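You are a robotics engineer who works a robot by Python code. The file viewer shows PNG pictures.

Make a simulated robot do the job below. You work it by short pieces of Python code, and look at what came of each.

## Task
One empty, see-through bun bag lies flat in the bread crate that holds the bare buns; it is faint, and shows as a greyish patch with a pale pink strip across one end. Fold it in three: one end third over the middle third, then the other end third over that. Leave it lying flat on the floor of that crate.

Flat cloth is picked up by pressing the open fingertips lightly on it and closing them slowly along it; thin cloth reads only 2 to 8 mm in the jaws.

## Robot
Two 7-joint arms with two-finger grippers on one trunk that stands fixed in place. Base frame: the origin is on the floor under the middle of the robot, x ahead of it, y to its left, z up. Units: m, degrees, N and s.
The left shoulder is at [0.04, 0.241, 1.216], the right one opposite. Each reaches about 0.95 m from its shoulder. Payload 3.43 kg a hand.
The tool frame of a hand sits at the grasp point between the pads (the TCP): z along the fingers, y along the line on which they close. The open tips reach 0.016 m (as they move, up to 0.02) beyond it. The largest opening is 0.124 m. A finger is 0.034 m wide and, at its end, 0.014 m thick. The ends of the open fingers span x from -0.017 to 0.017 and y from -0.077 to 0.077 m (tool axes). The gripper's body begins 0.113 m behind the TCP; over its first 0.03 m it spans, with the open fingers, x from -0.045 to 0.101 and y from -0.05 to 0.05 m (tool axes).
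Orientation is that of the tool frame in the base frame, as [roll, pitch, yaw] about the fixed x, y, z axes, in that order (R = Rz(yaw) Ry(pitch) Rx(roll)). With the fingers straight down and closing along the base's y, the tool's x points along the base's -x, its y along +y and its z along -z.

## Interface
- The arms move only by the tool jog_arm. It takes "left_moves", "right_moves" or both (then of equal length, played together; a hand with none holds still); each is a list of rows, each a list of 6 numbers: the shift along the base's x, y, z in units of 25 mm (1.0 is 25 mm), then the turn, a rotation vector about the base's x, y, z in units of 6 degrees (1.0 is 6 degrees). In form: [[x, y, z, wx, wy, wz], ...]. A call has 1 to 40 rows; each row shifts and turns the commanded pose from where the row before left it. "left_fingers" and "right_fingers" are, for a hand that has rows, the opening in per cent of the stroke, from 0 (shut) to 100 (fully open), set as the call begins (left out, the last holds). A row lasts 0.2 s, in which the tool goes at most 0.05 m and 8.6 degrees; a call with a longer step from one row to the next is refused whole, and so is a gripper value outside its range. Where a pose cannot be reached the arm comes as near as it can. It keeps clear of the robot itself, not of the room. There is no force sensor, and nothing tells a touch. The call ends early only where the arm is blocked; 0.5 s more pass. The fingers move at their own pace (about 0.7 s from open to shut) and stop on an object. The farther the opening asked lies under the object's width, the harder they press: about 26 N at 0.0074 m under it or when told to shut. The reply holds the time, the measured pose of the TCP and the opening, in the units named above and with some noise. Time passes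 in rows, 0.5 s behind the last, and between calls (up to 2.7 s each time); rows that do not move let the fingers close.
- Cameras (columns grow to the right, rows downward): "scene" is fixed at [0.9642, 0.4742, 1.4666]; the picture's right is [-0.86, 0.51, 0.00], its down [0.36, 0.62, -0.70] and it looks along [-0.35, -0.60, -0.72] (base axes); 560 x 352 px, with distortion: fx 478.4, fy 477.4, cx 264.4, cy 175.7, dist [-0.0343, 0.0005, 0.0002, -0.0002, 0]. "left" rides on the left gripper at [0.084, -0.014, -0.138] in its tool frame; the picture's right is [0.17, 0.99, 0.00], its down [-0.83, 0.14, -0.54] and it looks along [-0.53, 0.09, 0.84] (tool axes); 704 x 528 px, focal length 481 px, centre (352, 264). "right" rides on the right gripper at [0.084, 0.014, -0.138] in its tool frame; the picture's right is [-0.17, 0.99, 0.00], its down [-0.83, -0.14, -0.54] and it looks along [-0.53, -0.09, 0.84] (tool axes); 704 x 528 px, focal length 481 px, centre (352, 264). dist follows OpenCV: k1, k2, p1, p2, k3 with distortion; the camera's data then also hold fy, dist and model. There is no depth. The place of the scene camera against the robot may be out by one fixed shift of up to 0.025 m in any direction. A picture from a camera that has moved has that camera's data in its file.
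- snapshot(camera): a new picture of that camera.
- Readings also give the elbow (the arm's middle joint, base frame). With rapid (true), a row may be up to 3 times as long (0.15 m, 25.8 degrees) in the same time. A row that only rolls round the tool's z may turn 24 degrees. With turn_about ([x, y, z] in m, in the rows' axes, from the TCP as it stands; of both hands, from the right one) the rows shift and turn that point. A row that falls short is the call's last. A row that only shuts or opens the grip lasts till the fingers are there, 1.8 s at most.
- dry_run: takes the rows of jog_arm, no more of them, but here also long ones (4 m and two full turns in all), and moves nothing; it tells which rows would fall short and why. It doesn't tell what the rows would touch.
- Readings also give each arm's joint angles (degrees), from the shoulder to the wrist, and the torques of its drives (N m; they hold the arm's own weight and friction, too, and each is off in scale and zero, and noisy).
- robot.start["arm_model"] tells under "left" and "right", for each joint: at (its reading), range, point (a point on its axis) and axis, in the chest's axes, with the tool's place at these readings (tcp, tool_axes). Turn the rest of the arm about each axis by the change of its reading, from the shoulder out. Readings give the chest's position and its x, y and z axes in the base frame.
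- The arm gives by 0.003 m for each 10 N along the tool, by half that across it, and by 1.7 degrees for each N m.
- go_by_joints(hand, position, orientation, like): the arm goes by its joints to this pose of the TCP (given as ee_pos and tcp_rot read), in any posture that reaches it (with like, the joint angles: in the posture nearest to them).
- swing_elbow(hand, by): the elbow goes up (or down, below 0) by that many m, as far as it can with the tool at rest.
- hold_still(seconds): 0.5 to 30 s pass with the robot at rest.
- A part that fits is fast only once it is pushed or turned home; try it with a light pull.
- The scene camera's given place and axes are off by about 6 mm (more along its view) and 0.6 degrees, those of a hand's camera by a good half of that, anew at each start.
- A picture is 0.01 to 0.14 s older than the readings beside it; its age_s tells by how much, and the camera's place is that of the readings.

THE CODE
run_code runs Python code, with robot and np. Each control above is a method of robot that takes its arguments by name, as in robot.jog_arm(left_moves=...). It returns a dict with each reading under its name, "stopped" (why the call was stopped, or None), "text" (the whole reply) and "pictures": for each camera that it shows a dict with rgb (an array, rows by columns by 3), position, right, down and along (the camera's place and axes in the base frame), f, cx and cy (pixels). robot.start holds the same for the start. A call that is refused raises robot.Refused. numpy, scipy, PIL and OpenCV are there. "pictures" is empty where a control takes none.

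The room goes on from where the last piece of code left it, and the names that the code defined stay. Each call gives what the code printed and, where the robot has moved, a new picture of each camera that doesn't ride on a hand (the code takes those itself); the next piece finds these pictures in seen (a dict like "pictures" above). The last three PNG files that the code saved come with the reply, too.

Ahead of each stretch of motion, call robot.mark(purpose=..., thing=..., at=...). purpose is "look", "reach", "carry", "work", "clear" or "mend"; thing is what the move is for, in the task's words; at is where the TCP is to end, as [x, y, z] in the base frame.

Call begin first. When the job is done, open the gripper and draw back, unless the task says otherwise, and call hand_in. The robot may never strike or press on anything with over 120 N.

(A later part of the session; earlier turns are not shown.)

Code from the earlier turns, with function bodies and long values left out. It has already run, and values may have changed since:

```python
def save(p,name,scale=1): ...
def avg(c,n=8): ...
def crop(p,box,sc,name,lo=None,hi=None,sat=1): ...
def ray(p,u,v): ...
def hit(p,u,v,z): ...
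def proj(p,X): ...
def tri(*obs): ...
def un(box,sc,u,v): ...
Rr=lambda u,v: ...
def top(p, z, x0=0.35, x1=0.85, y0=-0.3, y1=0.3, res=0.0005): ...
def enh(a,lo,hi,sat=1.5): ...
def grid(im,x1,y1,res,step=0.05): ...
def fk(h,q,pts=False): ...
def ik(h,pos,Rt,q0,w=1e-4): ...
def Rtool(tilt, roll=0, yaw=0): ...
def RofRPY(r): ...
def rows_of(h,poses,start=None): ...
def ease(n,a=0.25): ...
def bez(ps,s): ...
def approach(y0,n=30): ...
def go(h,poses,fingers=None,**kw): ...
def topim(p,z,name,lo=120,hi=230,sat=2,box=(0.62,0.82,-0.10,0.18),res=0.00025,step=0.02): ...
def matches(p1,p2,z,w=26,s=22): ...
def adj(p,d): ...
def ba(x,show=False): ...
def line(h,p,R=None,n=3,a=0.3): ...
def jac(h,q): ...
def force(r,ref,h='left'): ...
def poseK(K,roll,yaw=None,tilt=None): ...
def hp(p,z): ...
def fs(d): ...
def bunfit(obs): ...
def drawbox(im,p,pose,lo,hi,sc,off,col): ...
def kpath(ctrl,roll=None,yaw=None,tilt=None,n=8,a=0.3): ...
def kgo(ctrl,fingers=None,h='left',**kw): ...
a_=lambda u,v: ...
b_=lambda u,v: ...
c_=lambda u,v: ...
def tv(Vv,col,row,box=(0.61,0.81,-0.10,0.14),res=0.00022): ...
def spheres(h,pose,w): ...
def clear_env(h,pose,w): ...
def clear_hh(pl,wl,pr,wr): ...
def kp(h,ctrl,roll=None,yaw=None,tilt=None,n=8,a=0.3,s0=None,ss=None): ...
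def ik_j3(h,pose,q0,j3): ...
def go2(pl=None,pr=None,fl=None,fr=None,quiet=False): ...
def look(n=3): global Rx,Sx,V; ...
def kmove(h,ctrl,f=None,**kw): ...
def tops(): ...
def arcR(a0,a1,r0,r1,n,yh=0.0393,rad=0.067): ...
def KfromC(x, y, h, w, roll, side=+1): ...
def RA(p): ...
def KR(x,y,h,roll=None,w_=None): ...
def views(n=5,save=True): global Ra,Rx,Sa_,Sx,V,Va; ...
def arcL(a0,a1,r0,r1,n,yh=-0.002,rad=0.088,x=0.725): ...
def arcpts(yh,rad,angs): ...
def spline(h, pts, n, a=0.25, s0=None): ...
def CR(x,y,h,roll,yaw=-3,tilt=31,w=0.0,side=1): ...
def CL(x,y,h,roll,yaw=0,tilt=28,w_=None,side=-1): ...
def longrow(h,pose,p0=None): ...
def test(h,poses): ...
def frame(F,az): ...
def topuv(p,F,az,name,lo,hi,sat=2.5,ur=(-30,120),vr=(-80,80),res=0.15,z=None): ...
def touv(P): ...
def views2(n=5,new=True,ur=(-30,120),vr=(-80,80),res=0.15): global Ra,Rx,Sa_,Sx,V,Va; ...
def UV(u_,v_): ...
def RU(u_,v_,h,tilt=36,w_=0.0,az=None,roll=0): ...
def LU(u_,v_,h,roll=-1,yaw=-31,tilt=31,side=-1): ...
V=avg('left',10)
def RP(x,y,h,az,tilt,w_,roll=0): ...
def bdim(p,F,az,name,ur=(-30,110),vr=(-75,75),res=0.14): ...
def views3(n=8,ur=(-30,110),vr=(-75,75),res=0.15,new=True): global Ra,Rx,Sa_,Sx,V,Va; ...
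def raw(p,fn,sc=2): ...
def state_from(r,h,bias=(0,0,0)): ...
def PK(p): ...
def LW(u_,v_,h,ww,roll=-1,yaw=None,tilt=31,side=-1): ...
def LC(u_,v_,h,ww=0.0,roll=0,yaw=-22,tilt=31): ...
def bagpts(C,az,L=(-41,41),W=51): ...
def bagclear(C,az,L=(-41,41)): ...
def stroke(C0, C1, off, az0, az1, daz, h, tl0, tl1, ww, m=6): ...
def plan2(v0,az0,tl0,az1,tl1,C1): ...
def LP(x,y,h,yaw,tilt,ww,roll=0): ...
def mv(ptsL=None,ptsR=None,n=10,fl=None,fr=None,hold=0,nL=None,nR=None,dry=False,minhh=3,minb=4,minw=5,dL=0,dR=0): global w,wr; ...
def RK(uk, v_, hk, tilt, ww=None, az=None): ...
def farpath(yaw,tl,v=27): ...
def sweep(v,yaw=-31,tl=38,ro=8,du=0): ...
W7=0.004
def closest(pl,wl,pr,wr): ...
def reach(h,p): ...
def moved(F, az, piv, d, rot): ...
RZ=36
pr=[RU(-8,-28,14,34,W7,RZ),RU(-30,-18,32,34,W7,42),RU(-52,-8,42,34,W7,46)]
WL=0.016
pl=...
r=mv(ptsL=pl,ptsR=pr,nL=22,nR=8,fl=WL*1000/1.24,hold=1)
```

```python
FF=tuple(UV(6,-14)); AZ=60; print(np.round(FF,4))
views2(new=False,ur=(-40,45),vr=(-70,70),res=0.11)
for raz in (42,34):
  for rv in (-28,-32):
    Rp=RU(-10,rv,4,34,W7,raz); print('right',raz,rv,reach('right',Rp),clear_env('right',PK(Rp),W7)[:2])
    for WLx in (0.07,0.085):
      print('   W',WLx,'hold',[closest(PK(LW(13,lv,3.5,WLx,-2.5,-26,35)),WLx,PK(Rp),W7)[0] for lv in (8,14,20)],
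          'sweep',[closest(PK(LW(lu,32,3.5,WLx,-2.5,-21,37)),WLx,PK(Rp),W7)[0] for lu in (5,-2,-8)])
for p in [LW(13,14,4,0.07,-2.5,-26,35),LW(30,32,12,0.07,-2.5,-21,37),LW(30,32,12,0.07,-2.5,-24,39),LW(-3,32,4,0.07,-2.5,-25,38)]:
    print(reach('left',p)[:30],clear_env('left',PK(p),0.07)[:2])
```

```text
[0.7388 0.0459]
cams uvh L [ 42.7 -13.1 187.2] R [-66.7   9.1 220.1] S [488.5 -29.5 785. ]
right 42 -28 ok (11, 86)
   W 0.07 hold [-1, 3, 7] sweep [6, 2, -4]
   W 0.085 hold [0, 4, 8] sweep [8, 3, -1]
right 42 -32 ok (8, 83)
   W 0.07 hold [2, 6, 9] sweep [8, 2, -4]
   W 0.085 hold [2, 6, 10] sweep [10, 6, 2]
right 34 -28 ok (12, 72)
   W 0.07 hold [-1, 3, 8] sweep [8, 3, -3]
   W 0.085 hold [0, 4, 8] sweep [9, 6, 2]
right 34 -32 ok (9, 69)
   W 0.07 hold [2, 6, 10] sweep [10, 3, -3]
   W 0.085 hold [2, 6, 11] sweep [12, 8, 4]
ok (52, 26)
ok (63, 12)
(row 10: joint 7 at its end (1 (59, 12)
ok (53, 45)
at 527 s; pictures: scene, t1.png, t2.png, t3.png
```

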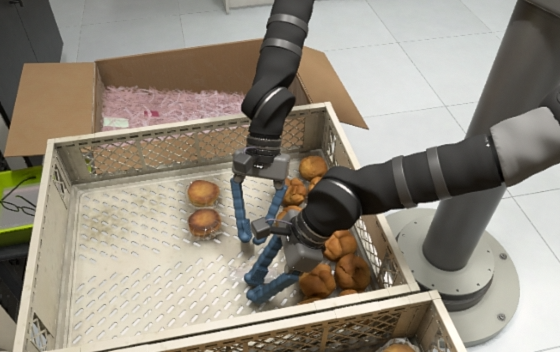

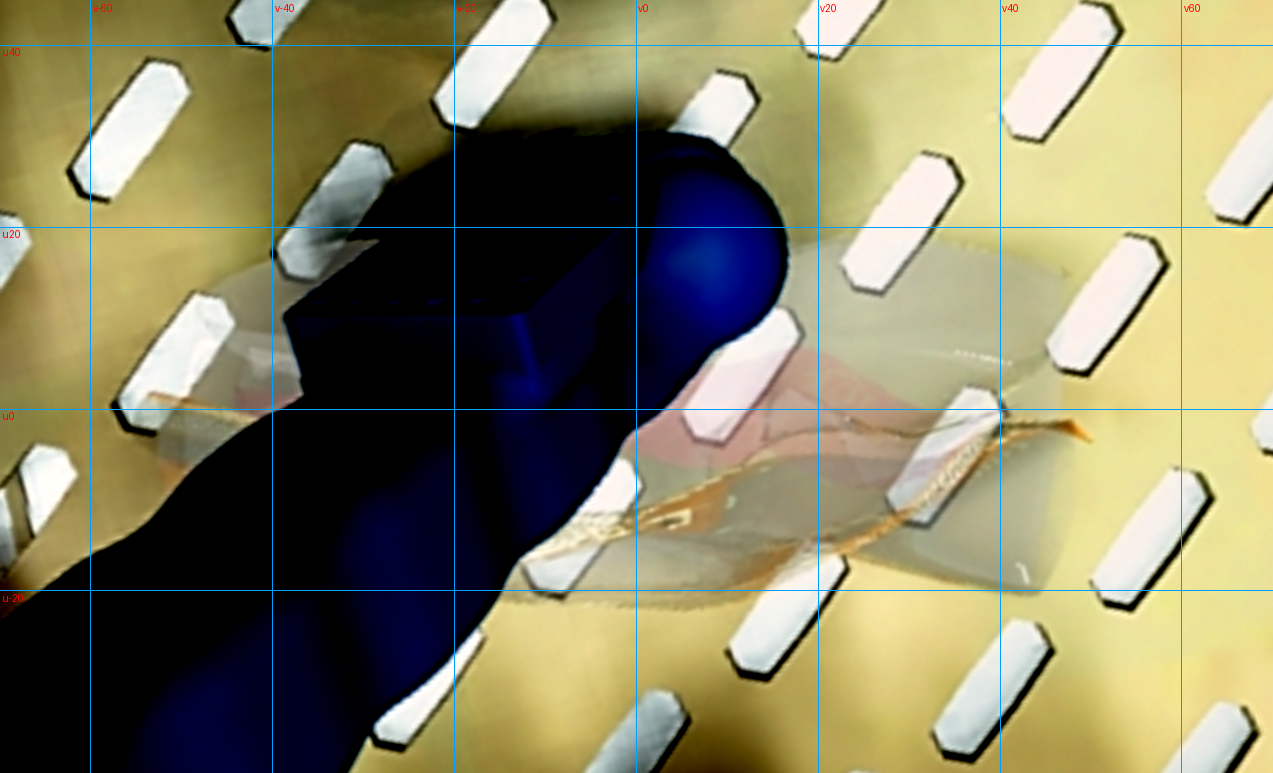

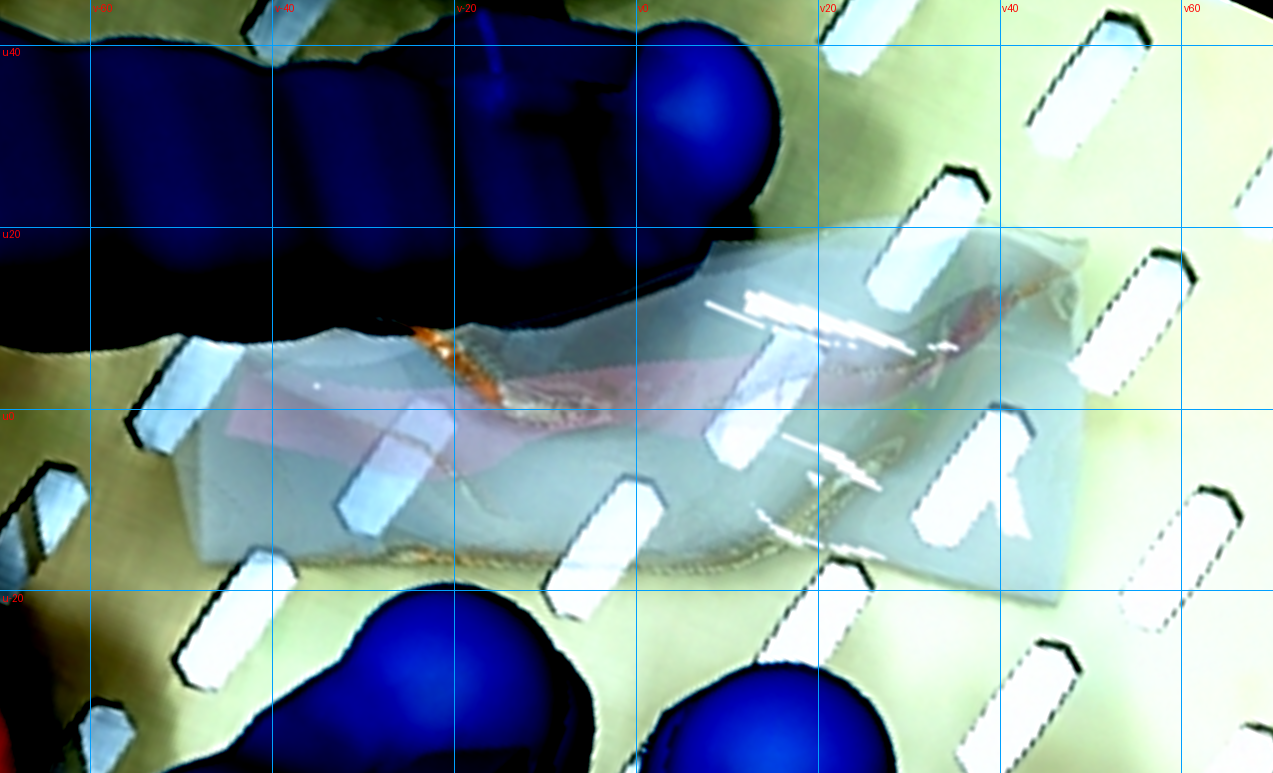

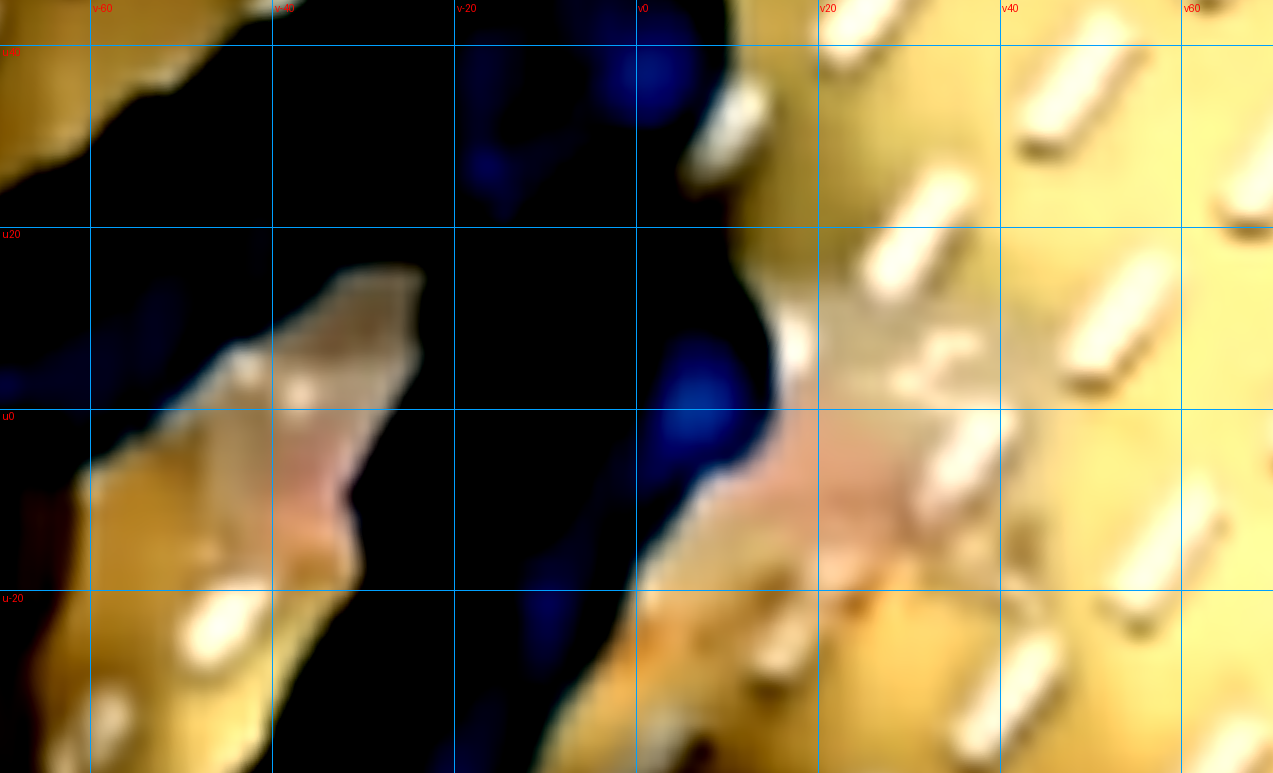

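```python
WL2=0.080; RZ=38
pl=[LW(27,-7,13,WL,-2.5,-23,34),LW(49,10,16,WL,-2.5,-23,35)]
pr=[RU(-40,-18,46,34,W7,42)]
robot.mark(purpose='reach',thing='bun bag: hold at first crease',at=list(PK(LW(13,13,3.5,WL2,-2.5,-25,35))[0]))
r=mv(ptsL=pl,ptsR=pr,nL=7,nR=6)
if r is not None:
    WL=WL2
    pl=[LW(16,13,13,WL,-2.5,-25,35),LW(13,13,3.5,WL,-2.5,-25,35)]
    pr=[RU(-20,-30,44,34,W7,RZ)]
    r=mv(ptsL=pl,ptsR=pr,nL=6,dL=1,nR=6,fl=WL*1000/1.24)
if r is not None:
    pr=[RU(-14,-30,34,34,W7,RZ),RU(-12,-30,17,34,W7,RZ)]
    robot.mark(purpose='work',thing='bun bag: press second end third flat, near half',at=list(PK(RU(-11,-30,4,34,W7,RZ))[0]))
    r=mv(ptsR=pr,n=7,minhh=1)
views2(6,ur=(-40,45),vr=(-70,70),res=0.11)
```

```text
clear bunL,wallL,bunR,wallR [ 45  23  34 107] hh 30 step 7 1.0 | every row is in reach | OK
t 528.7 stopped None
  left K [0.7761 0.0993 0.6878] err [-1.9  1.6  2.3] rot [ 0.3 -0.1  0.1] open 0.0156 q [65, 7, -98, 33, 82, -34, -159] F [-11.2   1.7   7.7]
  right K [0.7028 0.0213 0.7142] err [-0.4  1.1  0.2] rot [0.  0.  1.1] open 0.0038 q [78, 5, -126, 53, -88, 23, 3] F [-7.1  1.2  2. ]
clear bunL,wallL,bunR,wallR [49 12 29 95] hh 0 step 5 1.2 | every row is in reach | NOT MOVED
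cams uvh L [ 69.2  -1.2 194.7] R [-49.1  -7.8 223.2] S [488.5 -29.5 785. ]
at 529 s; pictures: scene, t1.png, t2.png, t3.png
```

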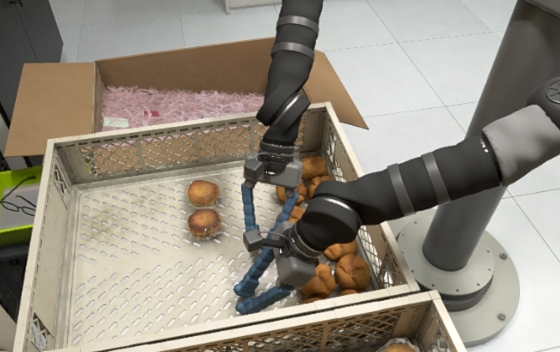

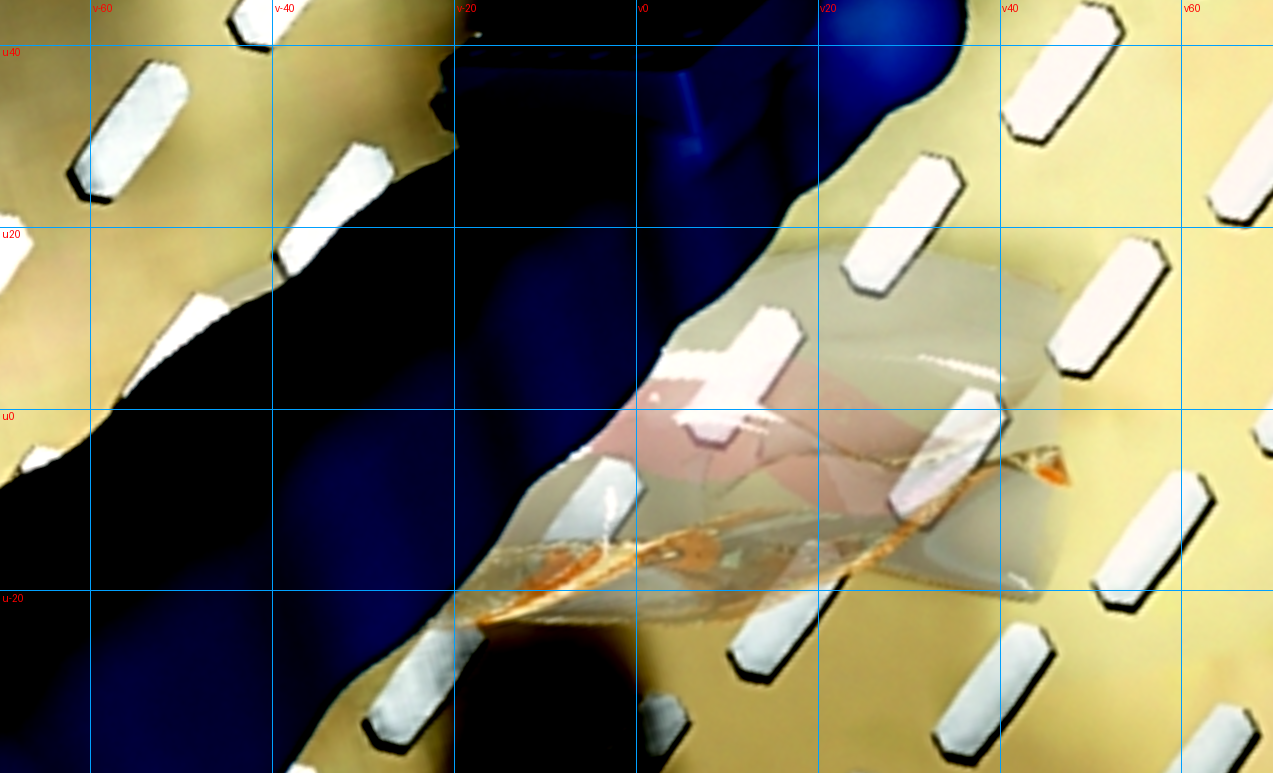

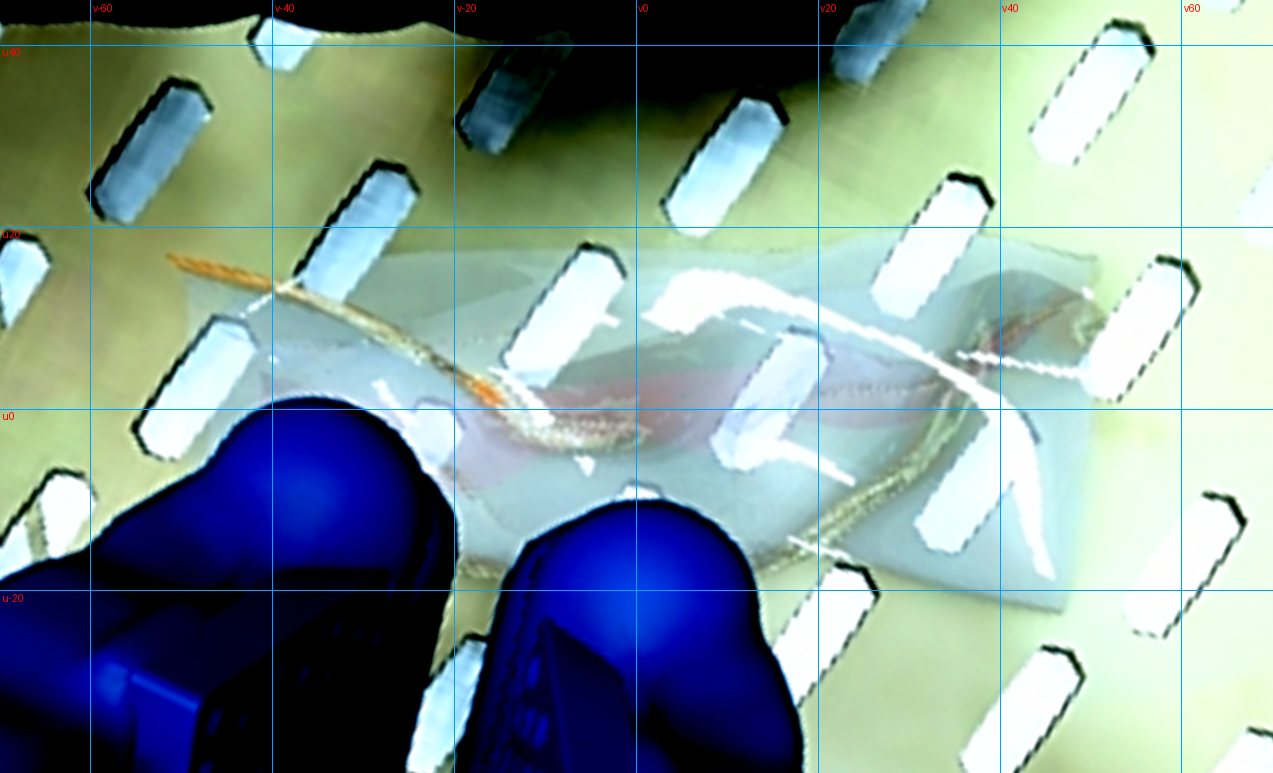

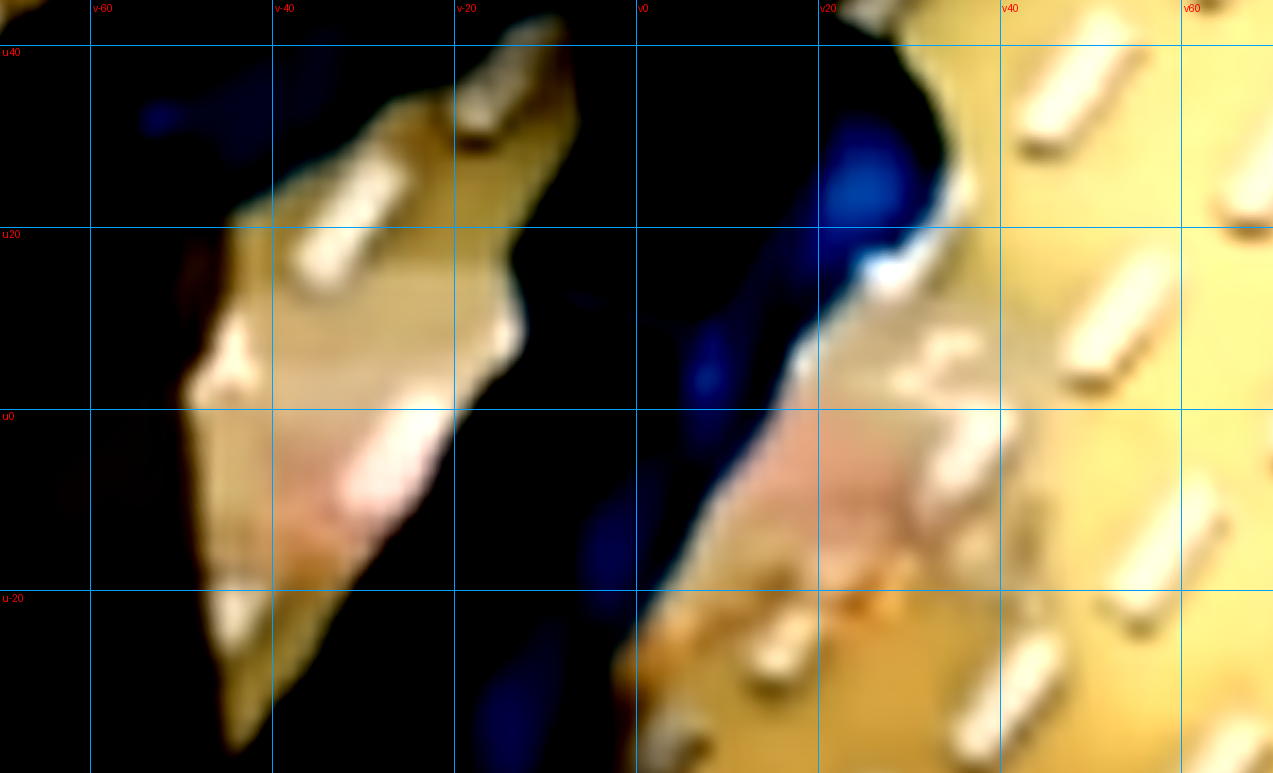

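```python
pl=[LW(16,17,13,WL,-2.5,-24,35),LW(13.5,17,3.5,WL,-2.5,-24,35)]
pr=[RU(-26,-31,38,34,W7,RZ)]
r=mv(ptsL=pl,ptsR=pr,nL=6,dL=1,nR=6,fl=WL*1000/1.24)
if r is not None:
    pr=[RU(-18,-32,28,34,W7,RZ),RU(-14,-32,17,34,W7,RZ)]
    robot.mark(purpose='work',thing='bun bag: press second end third flat, near half',at=list(PK(RU(-11,-32,4,34,W7,RZ))[0]))
    r=mv(ptsR=pr,n=7,minhh=1)
views2(6,ur=(-40,45),vr=(-70,70),res=0.11)
```

```text
clear bunL,wallL,bunR,wallR [51 12 22 93] hh 8 step 5 0.9 | every row is in reach | OK
t 530.5 stopped None
  left K [0.7795 0.0952 0.6807] err [-0.   2.8  4.6] rot [-0.   0.1  0.1] open 0.0796 q [63, 4, -95, 26, 87, -33, -169] F [-7.3 -0.1  7.6]
  right K [0.699  0.0393 0.7063] err [0.  0.5 0.3] rot [-0.1  0.1  1.2] open 0.0038 q [77, 2, -127, 52, -98, 24, 17] F [-9.6 -0.7  4.7]
clear bunL,wallL,bunR,wallR [51 16 14 82] hh 3 step 5 0.0 | every row is in reach | OK
t 532.2 stopped None
  left K [0.7795 0.0953 0.6806] err [-0.   2.9  4.5] rot [-0.2  0.1  0. ] open 0.0796 q [63, 4, -94, 26, 87, -33, -169] F [-6.2  0.1  7.5]
  right K [0.7044 0.0488 0.6868] err [ 0.3 -0.9  1.8] rot [-0.1  0.1  1.2] open 0.0038 q [73, -1, -124, 43, -93, 24, 8] F [-8.4 -1.   5.2]
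cams uvh L [ 68.2   4.  186.4] R [-24.  -21.6 195.1] S [488.5 -29.5 785. ]
at 532 s; pictures: scene, t1.png, t2.png, t3.png
```

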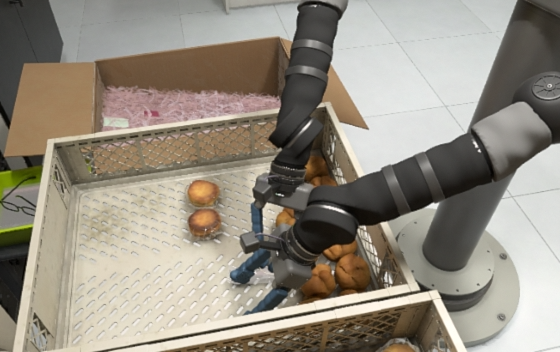

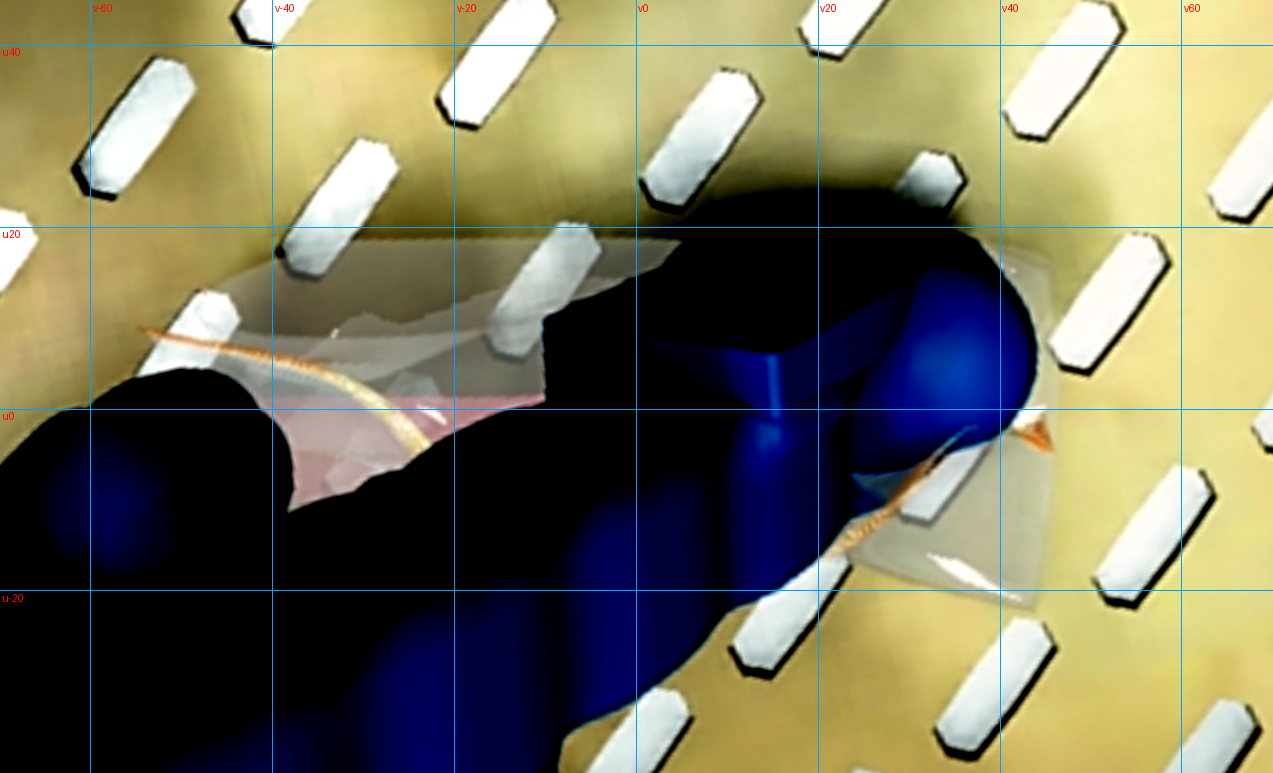

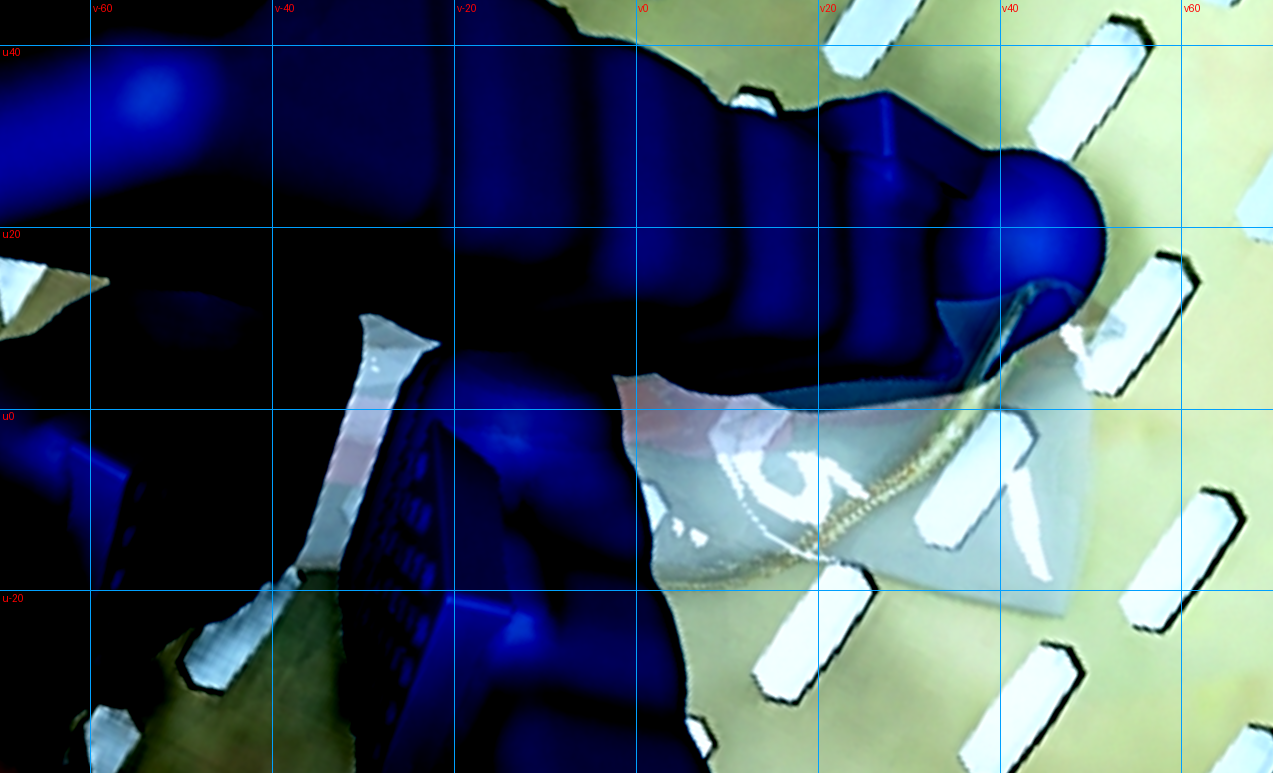

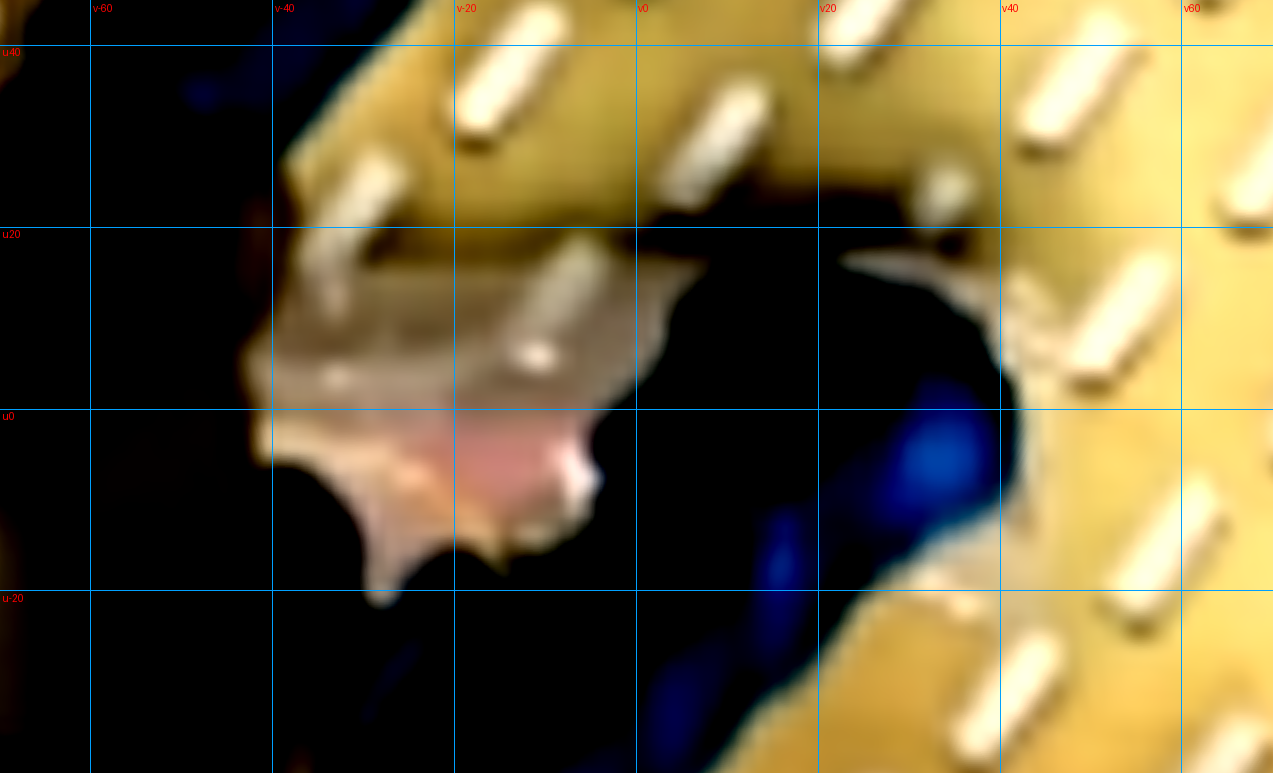

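```python
pr=[RU(-10,-31,11,34,W7,RZ),RU(-8.5,-30.5,3.5,34,W7,RZ)]
r=mv(ptsR=pr,n=5,minhh=1,hold=1)
views2(6,ur=(-40,45),vr=(-70,70),res=0.11)
```

```text
clear bunL,wallL,bunR,wallR [51 16 10 77] hh 4 step 4 0.0 | every row is in reach | OK
t 533.6 stopped None
  left K [0.7794 0.0953 0.6807] err [-0.1  2.9  4.6] rot [-0.   0.2  0.2] open 0.0796 q [63, 4, -94, 25, 87, -33, -169] F [-5.3  0.   5.9]
  right K [0.7076 0.0547 0.6752] err [-0.5  1.   3.7] rot [-0.1  0.1  1.2] open 0.0033 q [70, -3, -121, 37, -90, 26, 0] F [-8.2 -1.5 12. ]
cams uvh L [ 68.    3.8 186.4] R [-19.1 -20.3 184.5] S [488.5 -29.5 785. ]
at 534 s; pictures: scene, t1.png, t2.png, t3.png
```

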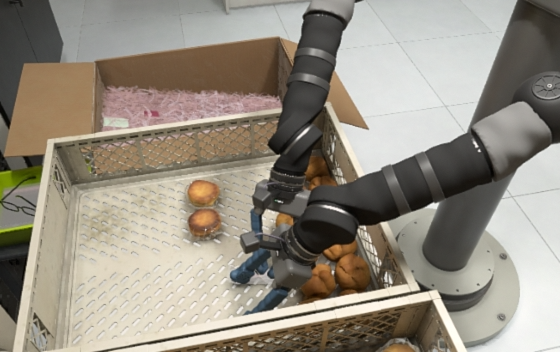

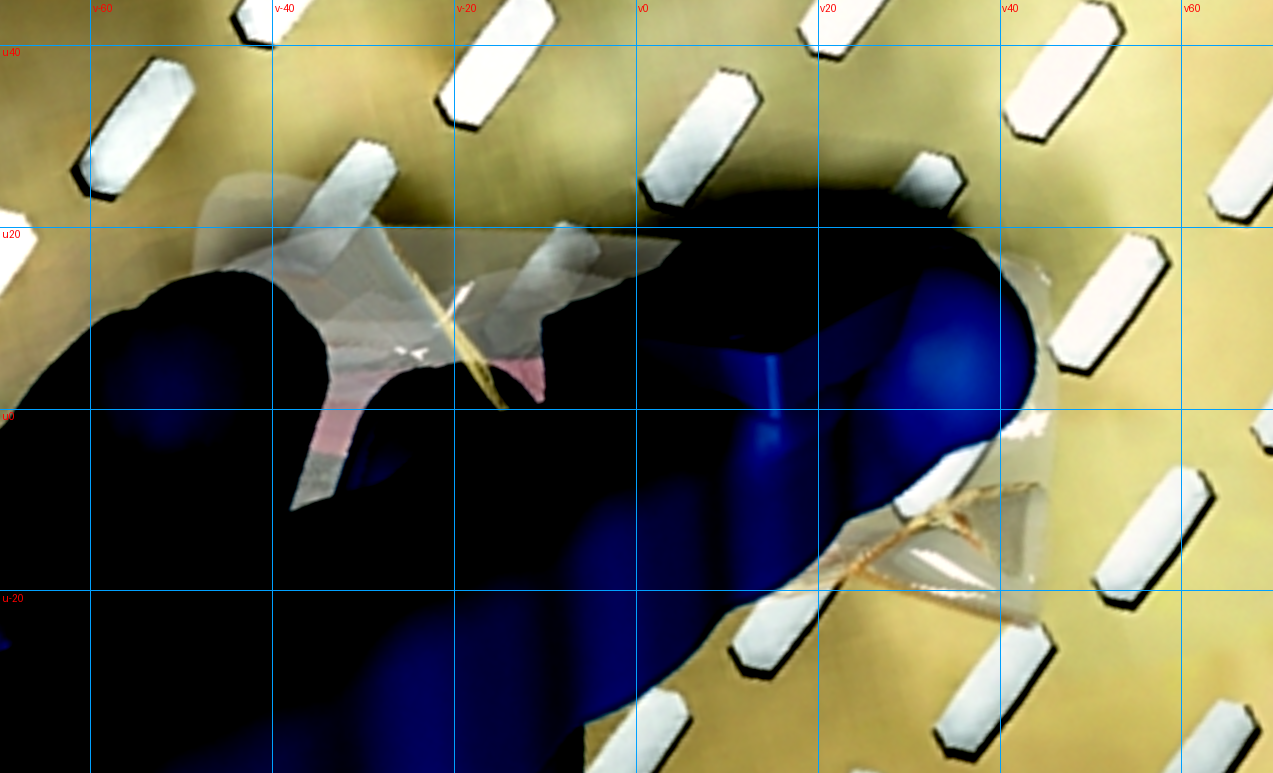

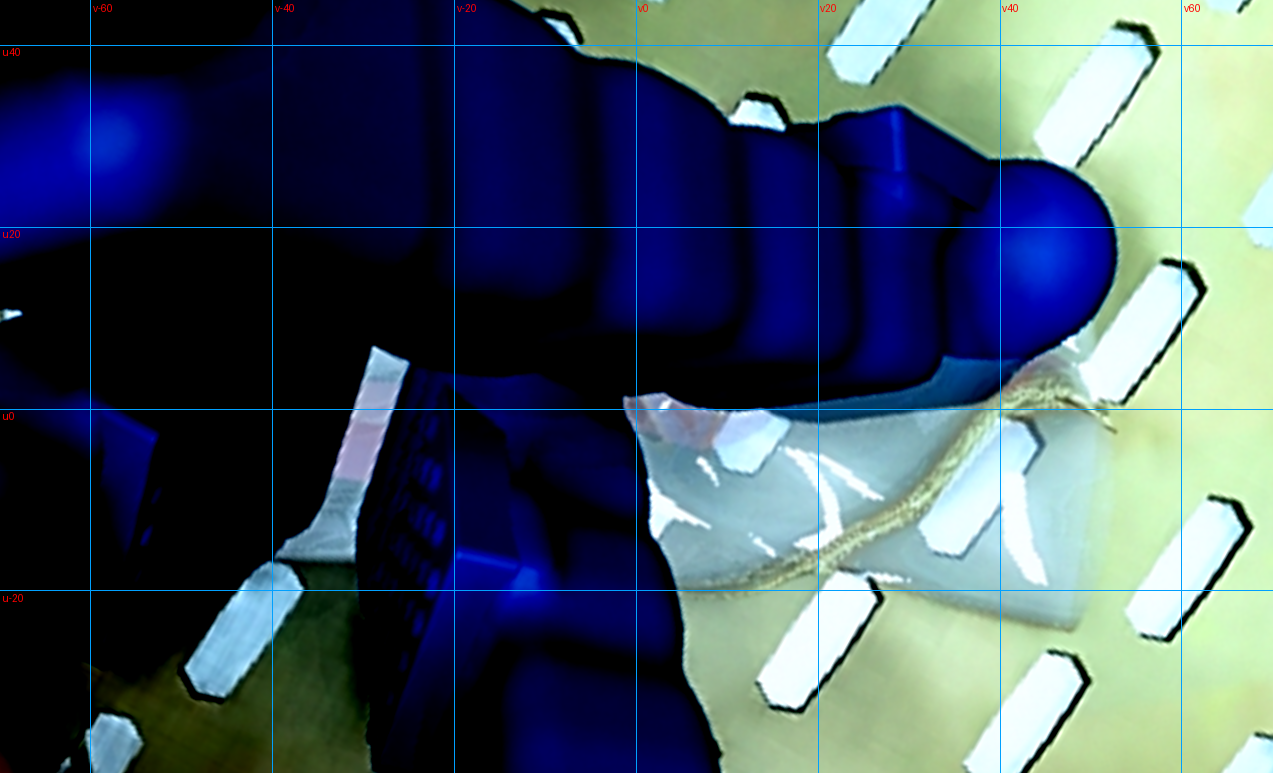

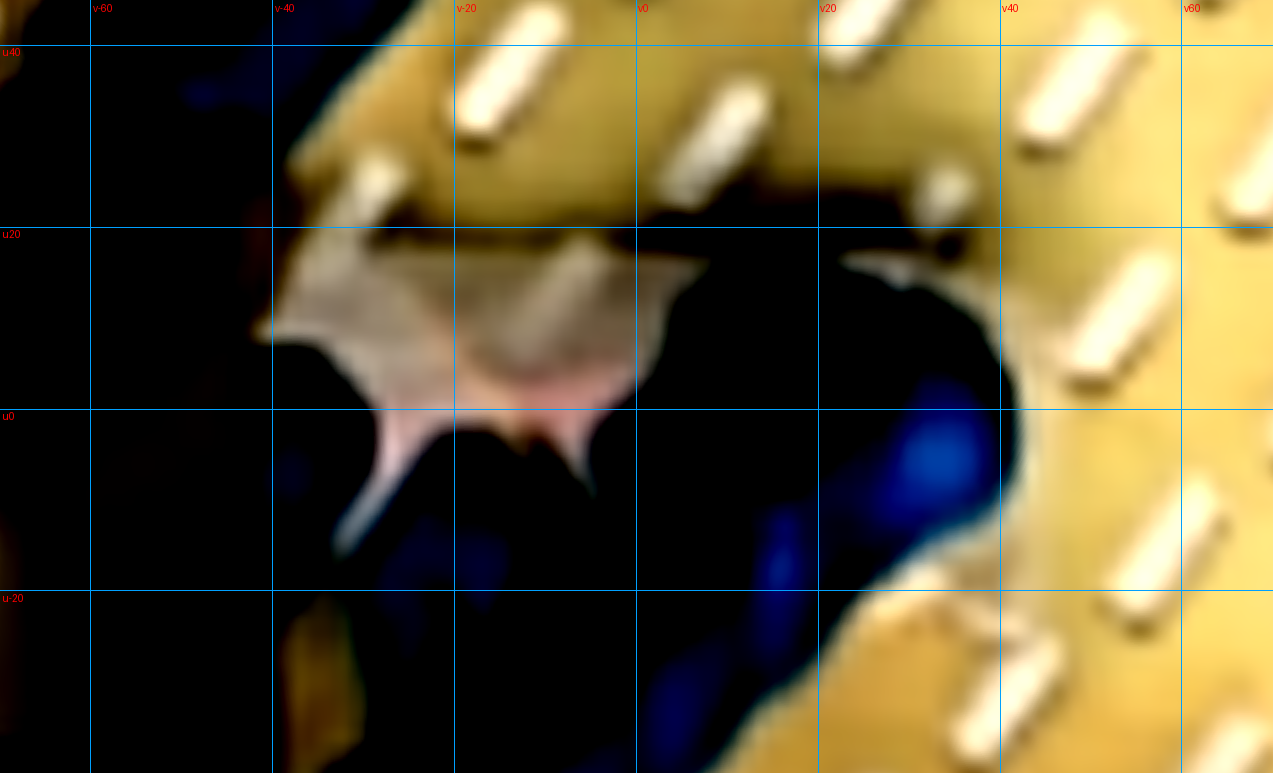

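```python
pl=[LW(15,17,10,WL,-2.5,-24,35),LW(22,24,18,WL,-2.5,-21,37),LW(19,32,18,WL,-2.5,-21,37),LW(8,33,13,WL,-2.5,-22,37),LW(-1,33,3.5,WL,-2.5,-23,37)]
robot.mark(purpose='mend',thing='bun bag: flatten far corner of first end third',at=list(PK(pl[-1])[0]))
r=mv(ptsL=pl,n=14,minhh=1,hold=1)
views2(6,ur=(-40,45),vr=(-70,70),res=0.11)
```

```text
clear bunL,wallL,bunR,wallR [52  9 10 77] hh 7 step 6 1.9 | every row is in reach | OK
t 536.8 stopped None
  left K [0.7863 0.0726 0.6801] err [1.  0.5 4. ] rot [-0.4  0.2  0.2] open 0.079 q [62, -1, -92, 18, 87, -30, -172] F [-8.9  1.1  8.9]
  right K [0.7081 0.0547 0.6743] err [-0.   0.9  2.8] rot [ 0.1 -0.   1.3] open 0.0033 q [69, -3, -120, 36, -89, 26, -1] F [-7.9 -1.2 12.1]
cams uvh L [ 53.   14.  186.3] R [-17.5 -20.6 183.3] S [488.5 -29.5 785. ]
at 537 s; pictures: scene, t1.png, t2.png, t3.png
```

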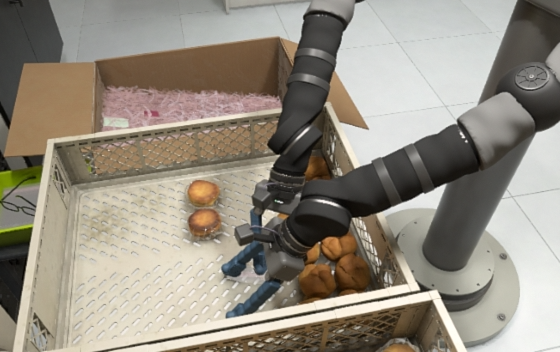

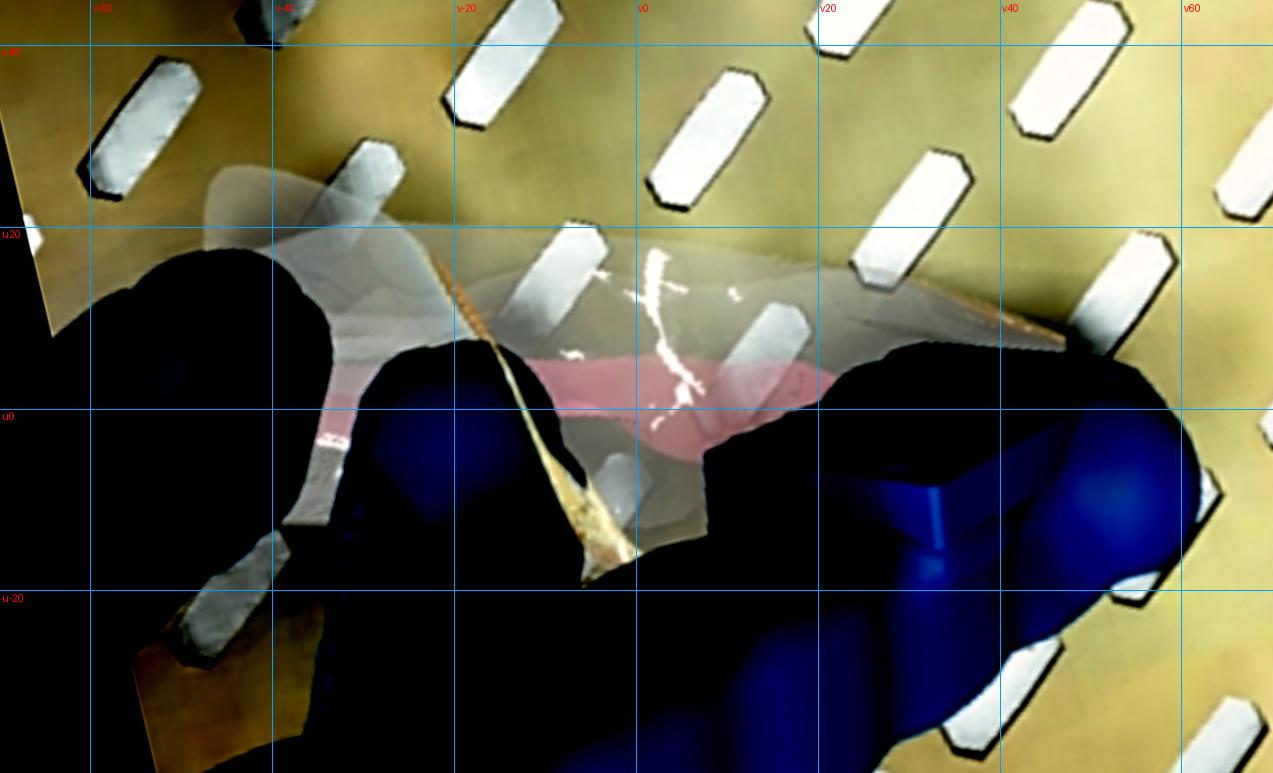

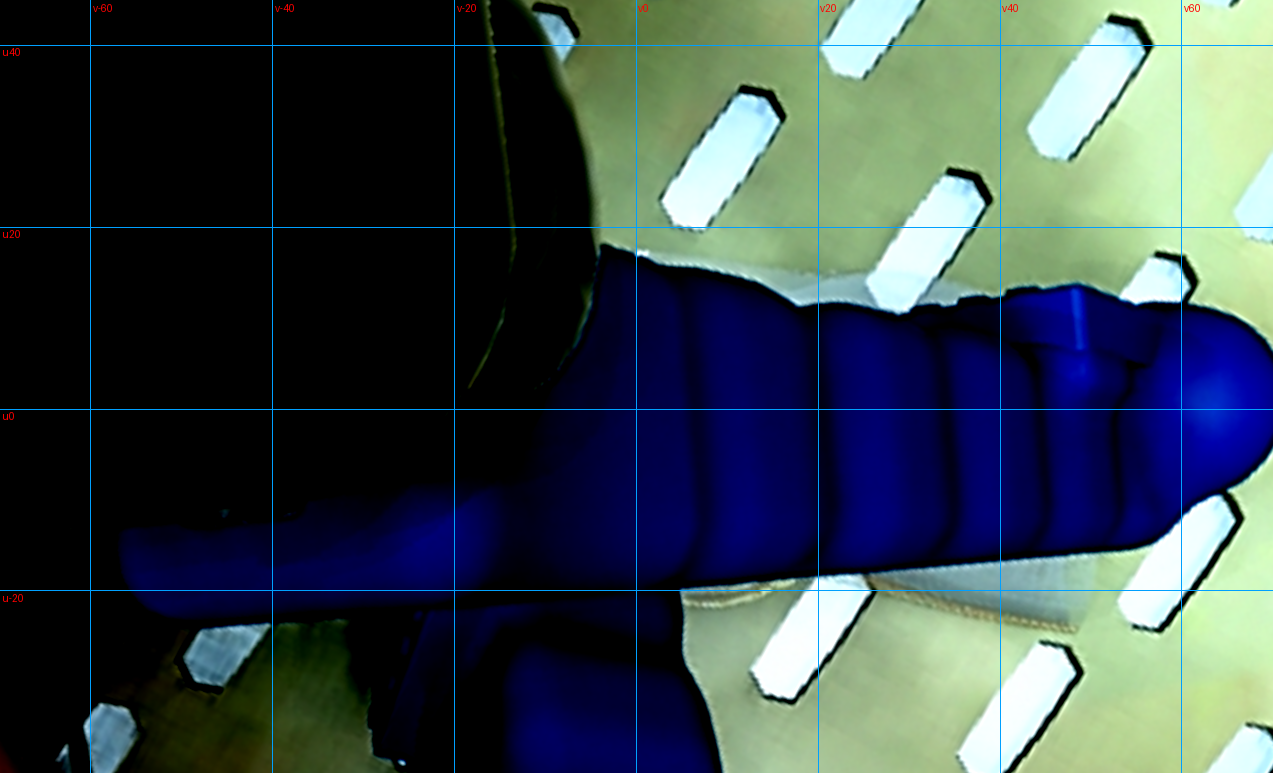

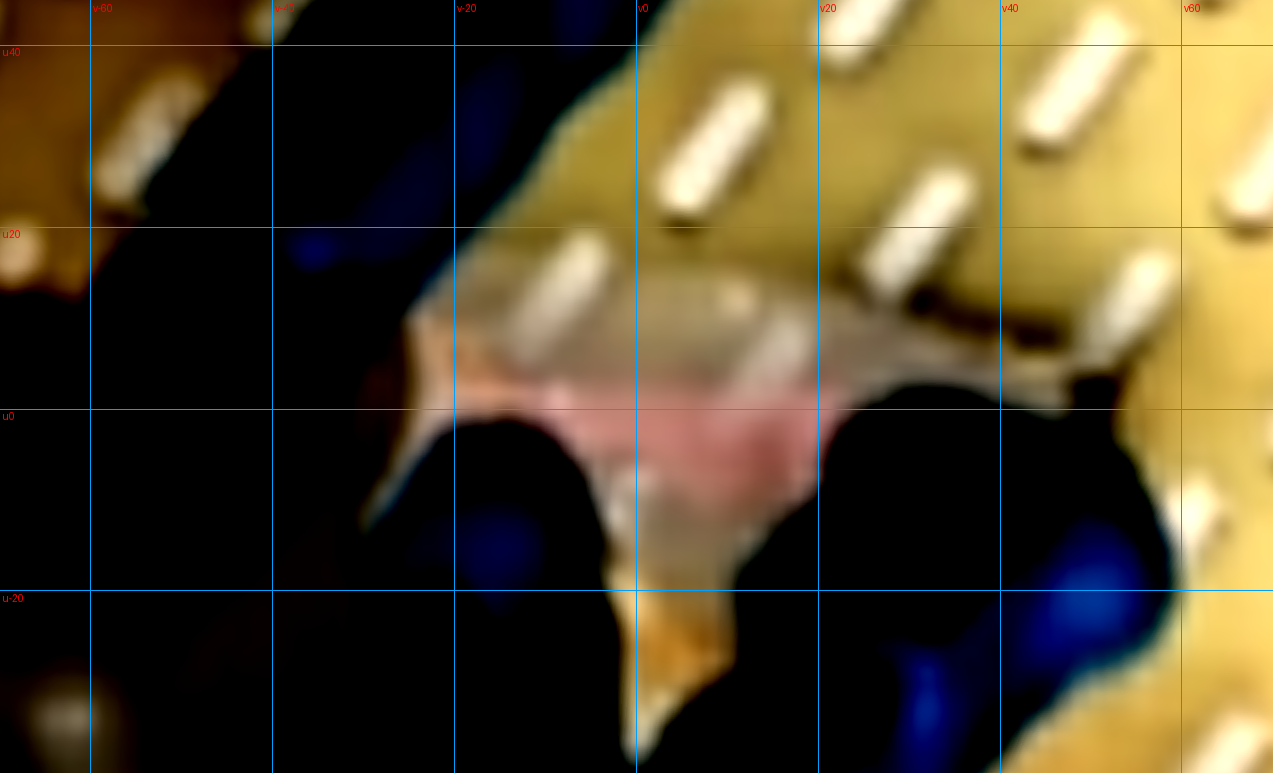

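```python
pl=[LW(0,33,11,WL,-2.5,-23,37),LW(14,31,22,WL,-2.5,-21,37),LW(27,28,40,WL,-2.5,-20,37)]
robot.mark(purpose='reach',thing='bun bag: second end third, far edge',at=list(PK(pl[-1])[0]))
r=mv(ptsL=pl,n=8,minhh=1,hold=1)
views2(8,ur=(-40,45),vr=(-60,70),res=0.1)
```

```text
clear bunL,wallL,bunR,wallR [57  5 10 77] hh 4 step 9 1.1 | every row is in reach | OK
t 538.8 stopped None
  left K [0.7918 0.1014 0.7138] err [-1.   1.5  1.2] rot [ 0.  -0.1  0.1] open 0.0795 q [68, 9, -101, 36, 79, -33, -149] F [-6.9 -0.1  2.8]
  right K [0.7083 0.0549 0.6743] err [0.2 1.1 2.8] rot [0.2 0.  1.3] open 0.0033 q [69, -3, -120, 36, -89, 26, -1] F [-7.5 -0.7 11.6]
cams uvh L [ 77.2   5.2 221.2] R [-17.4 -20.3 183.3] S [488.5 -29.5 785. ]
at 539 s; pictures: scene, t1.png, t2.png, t3.png
```

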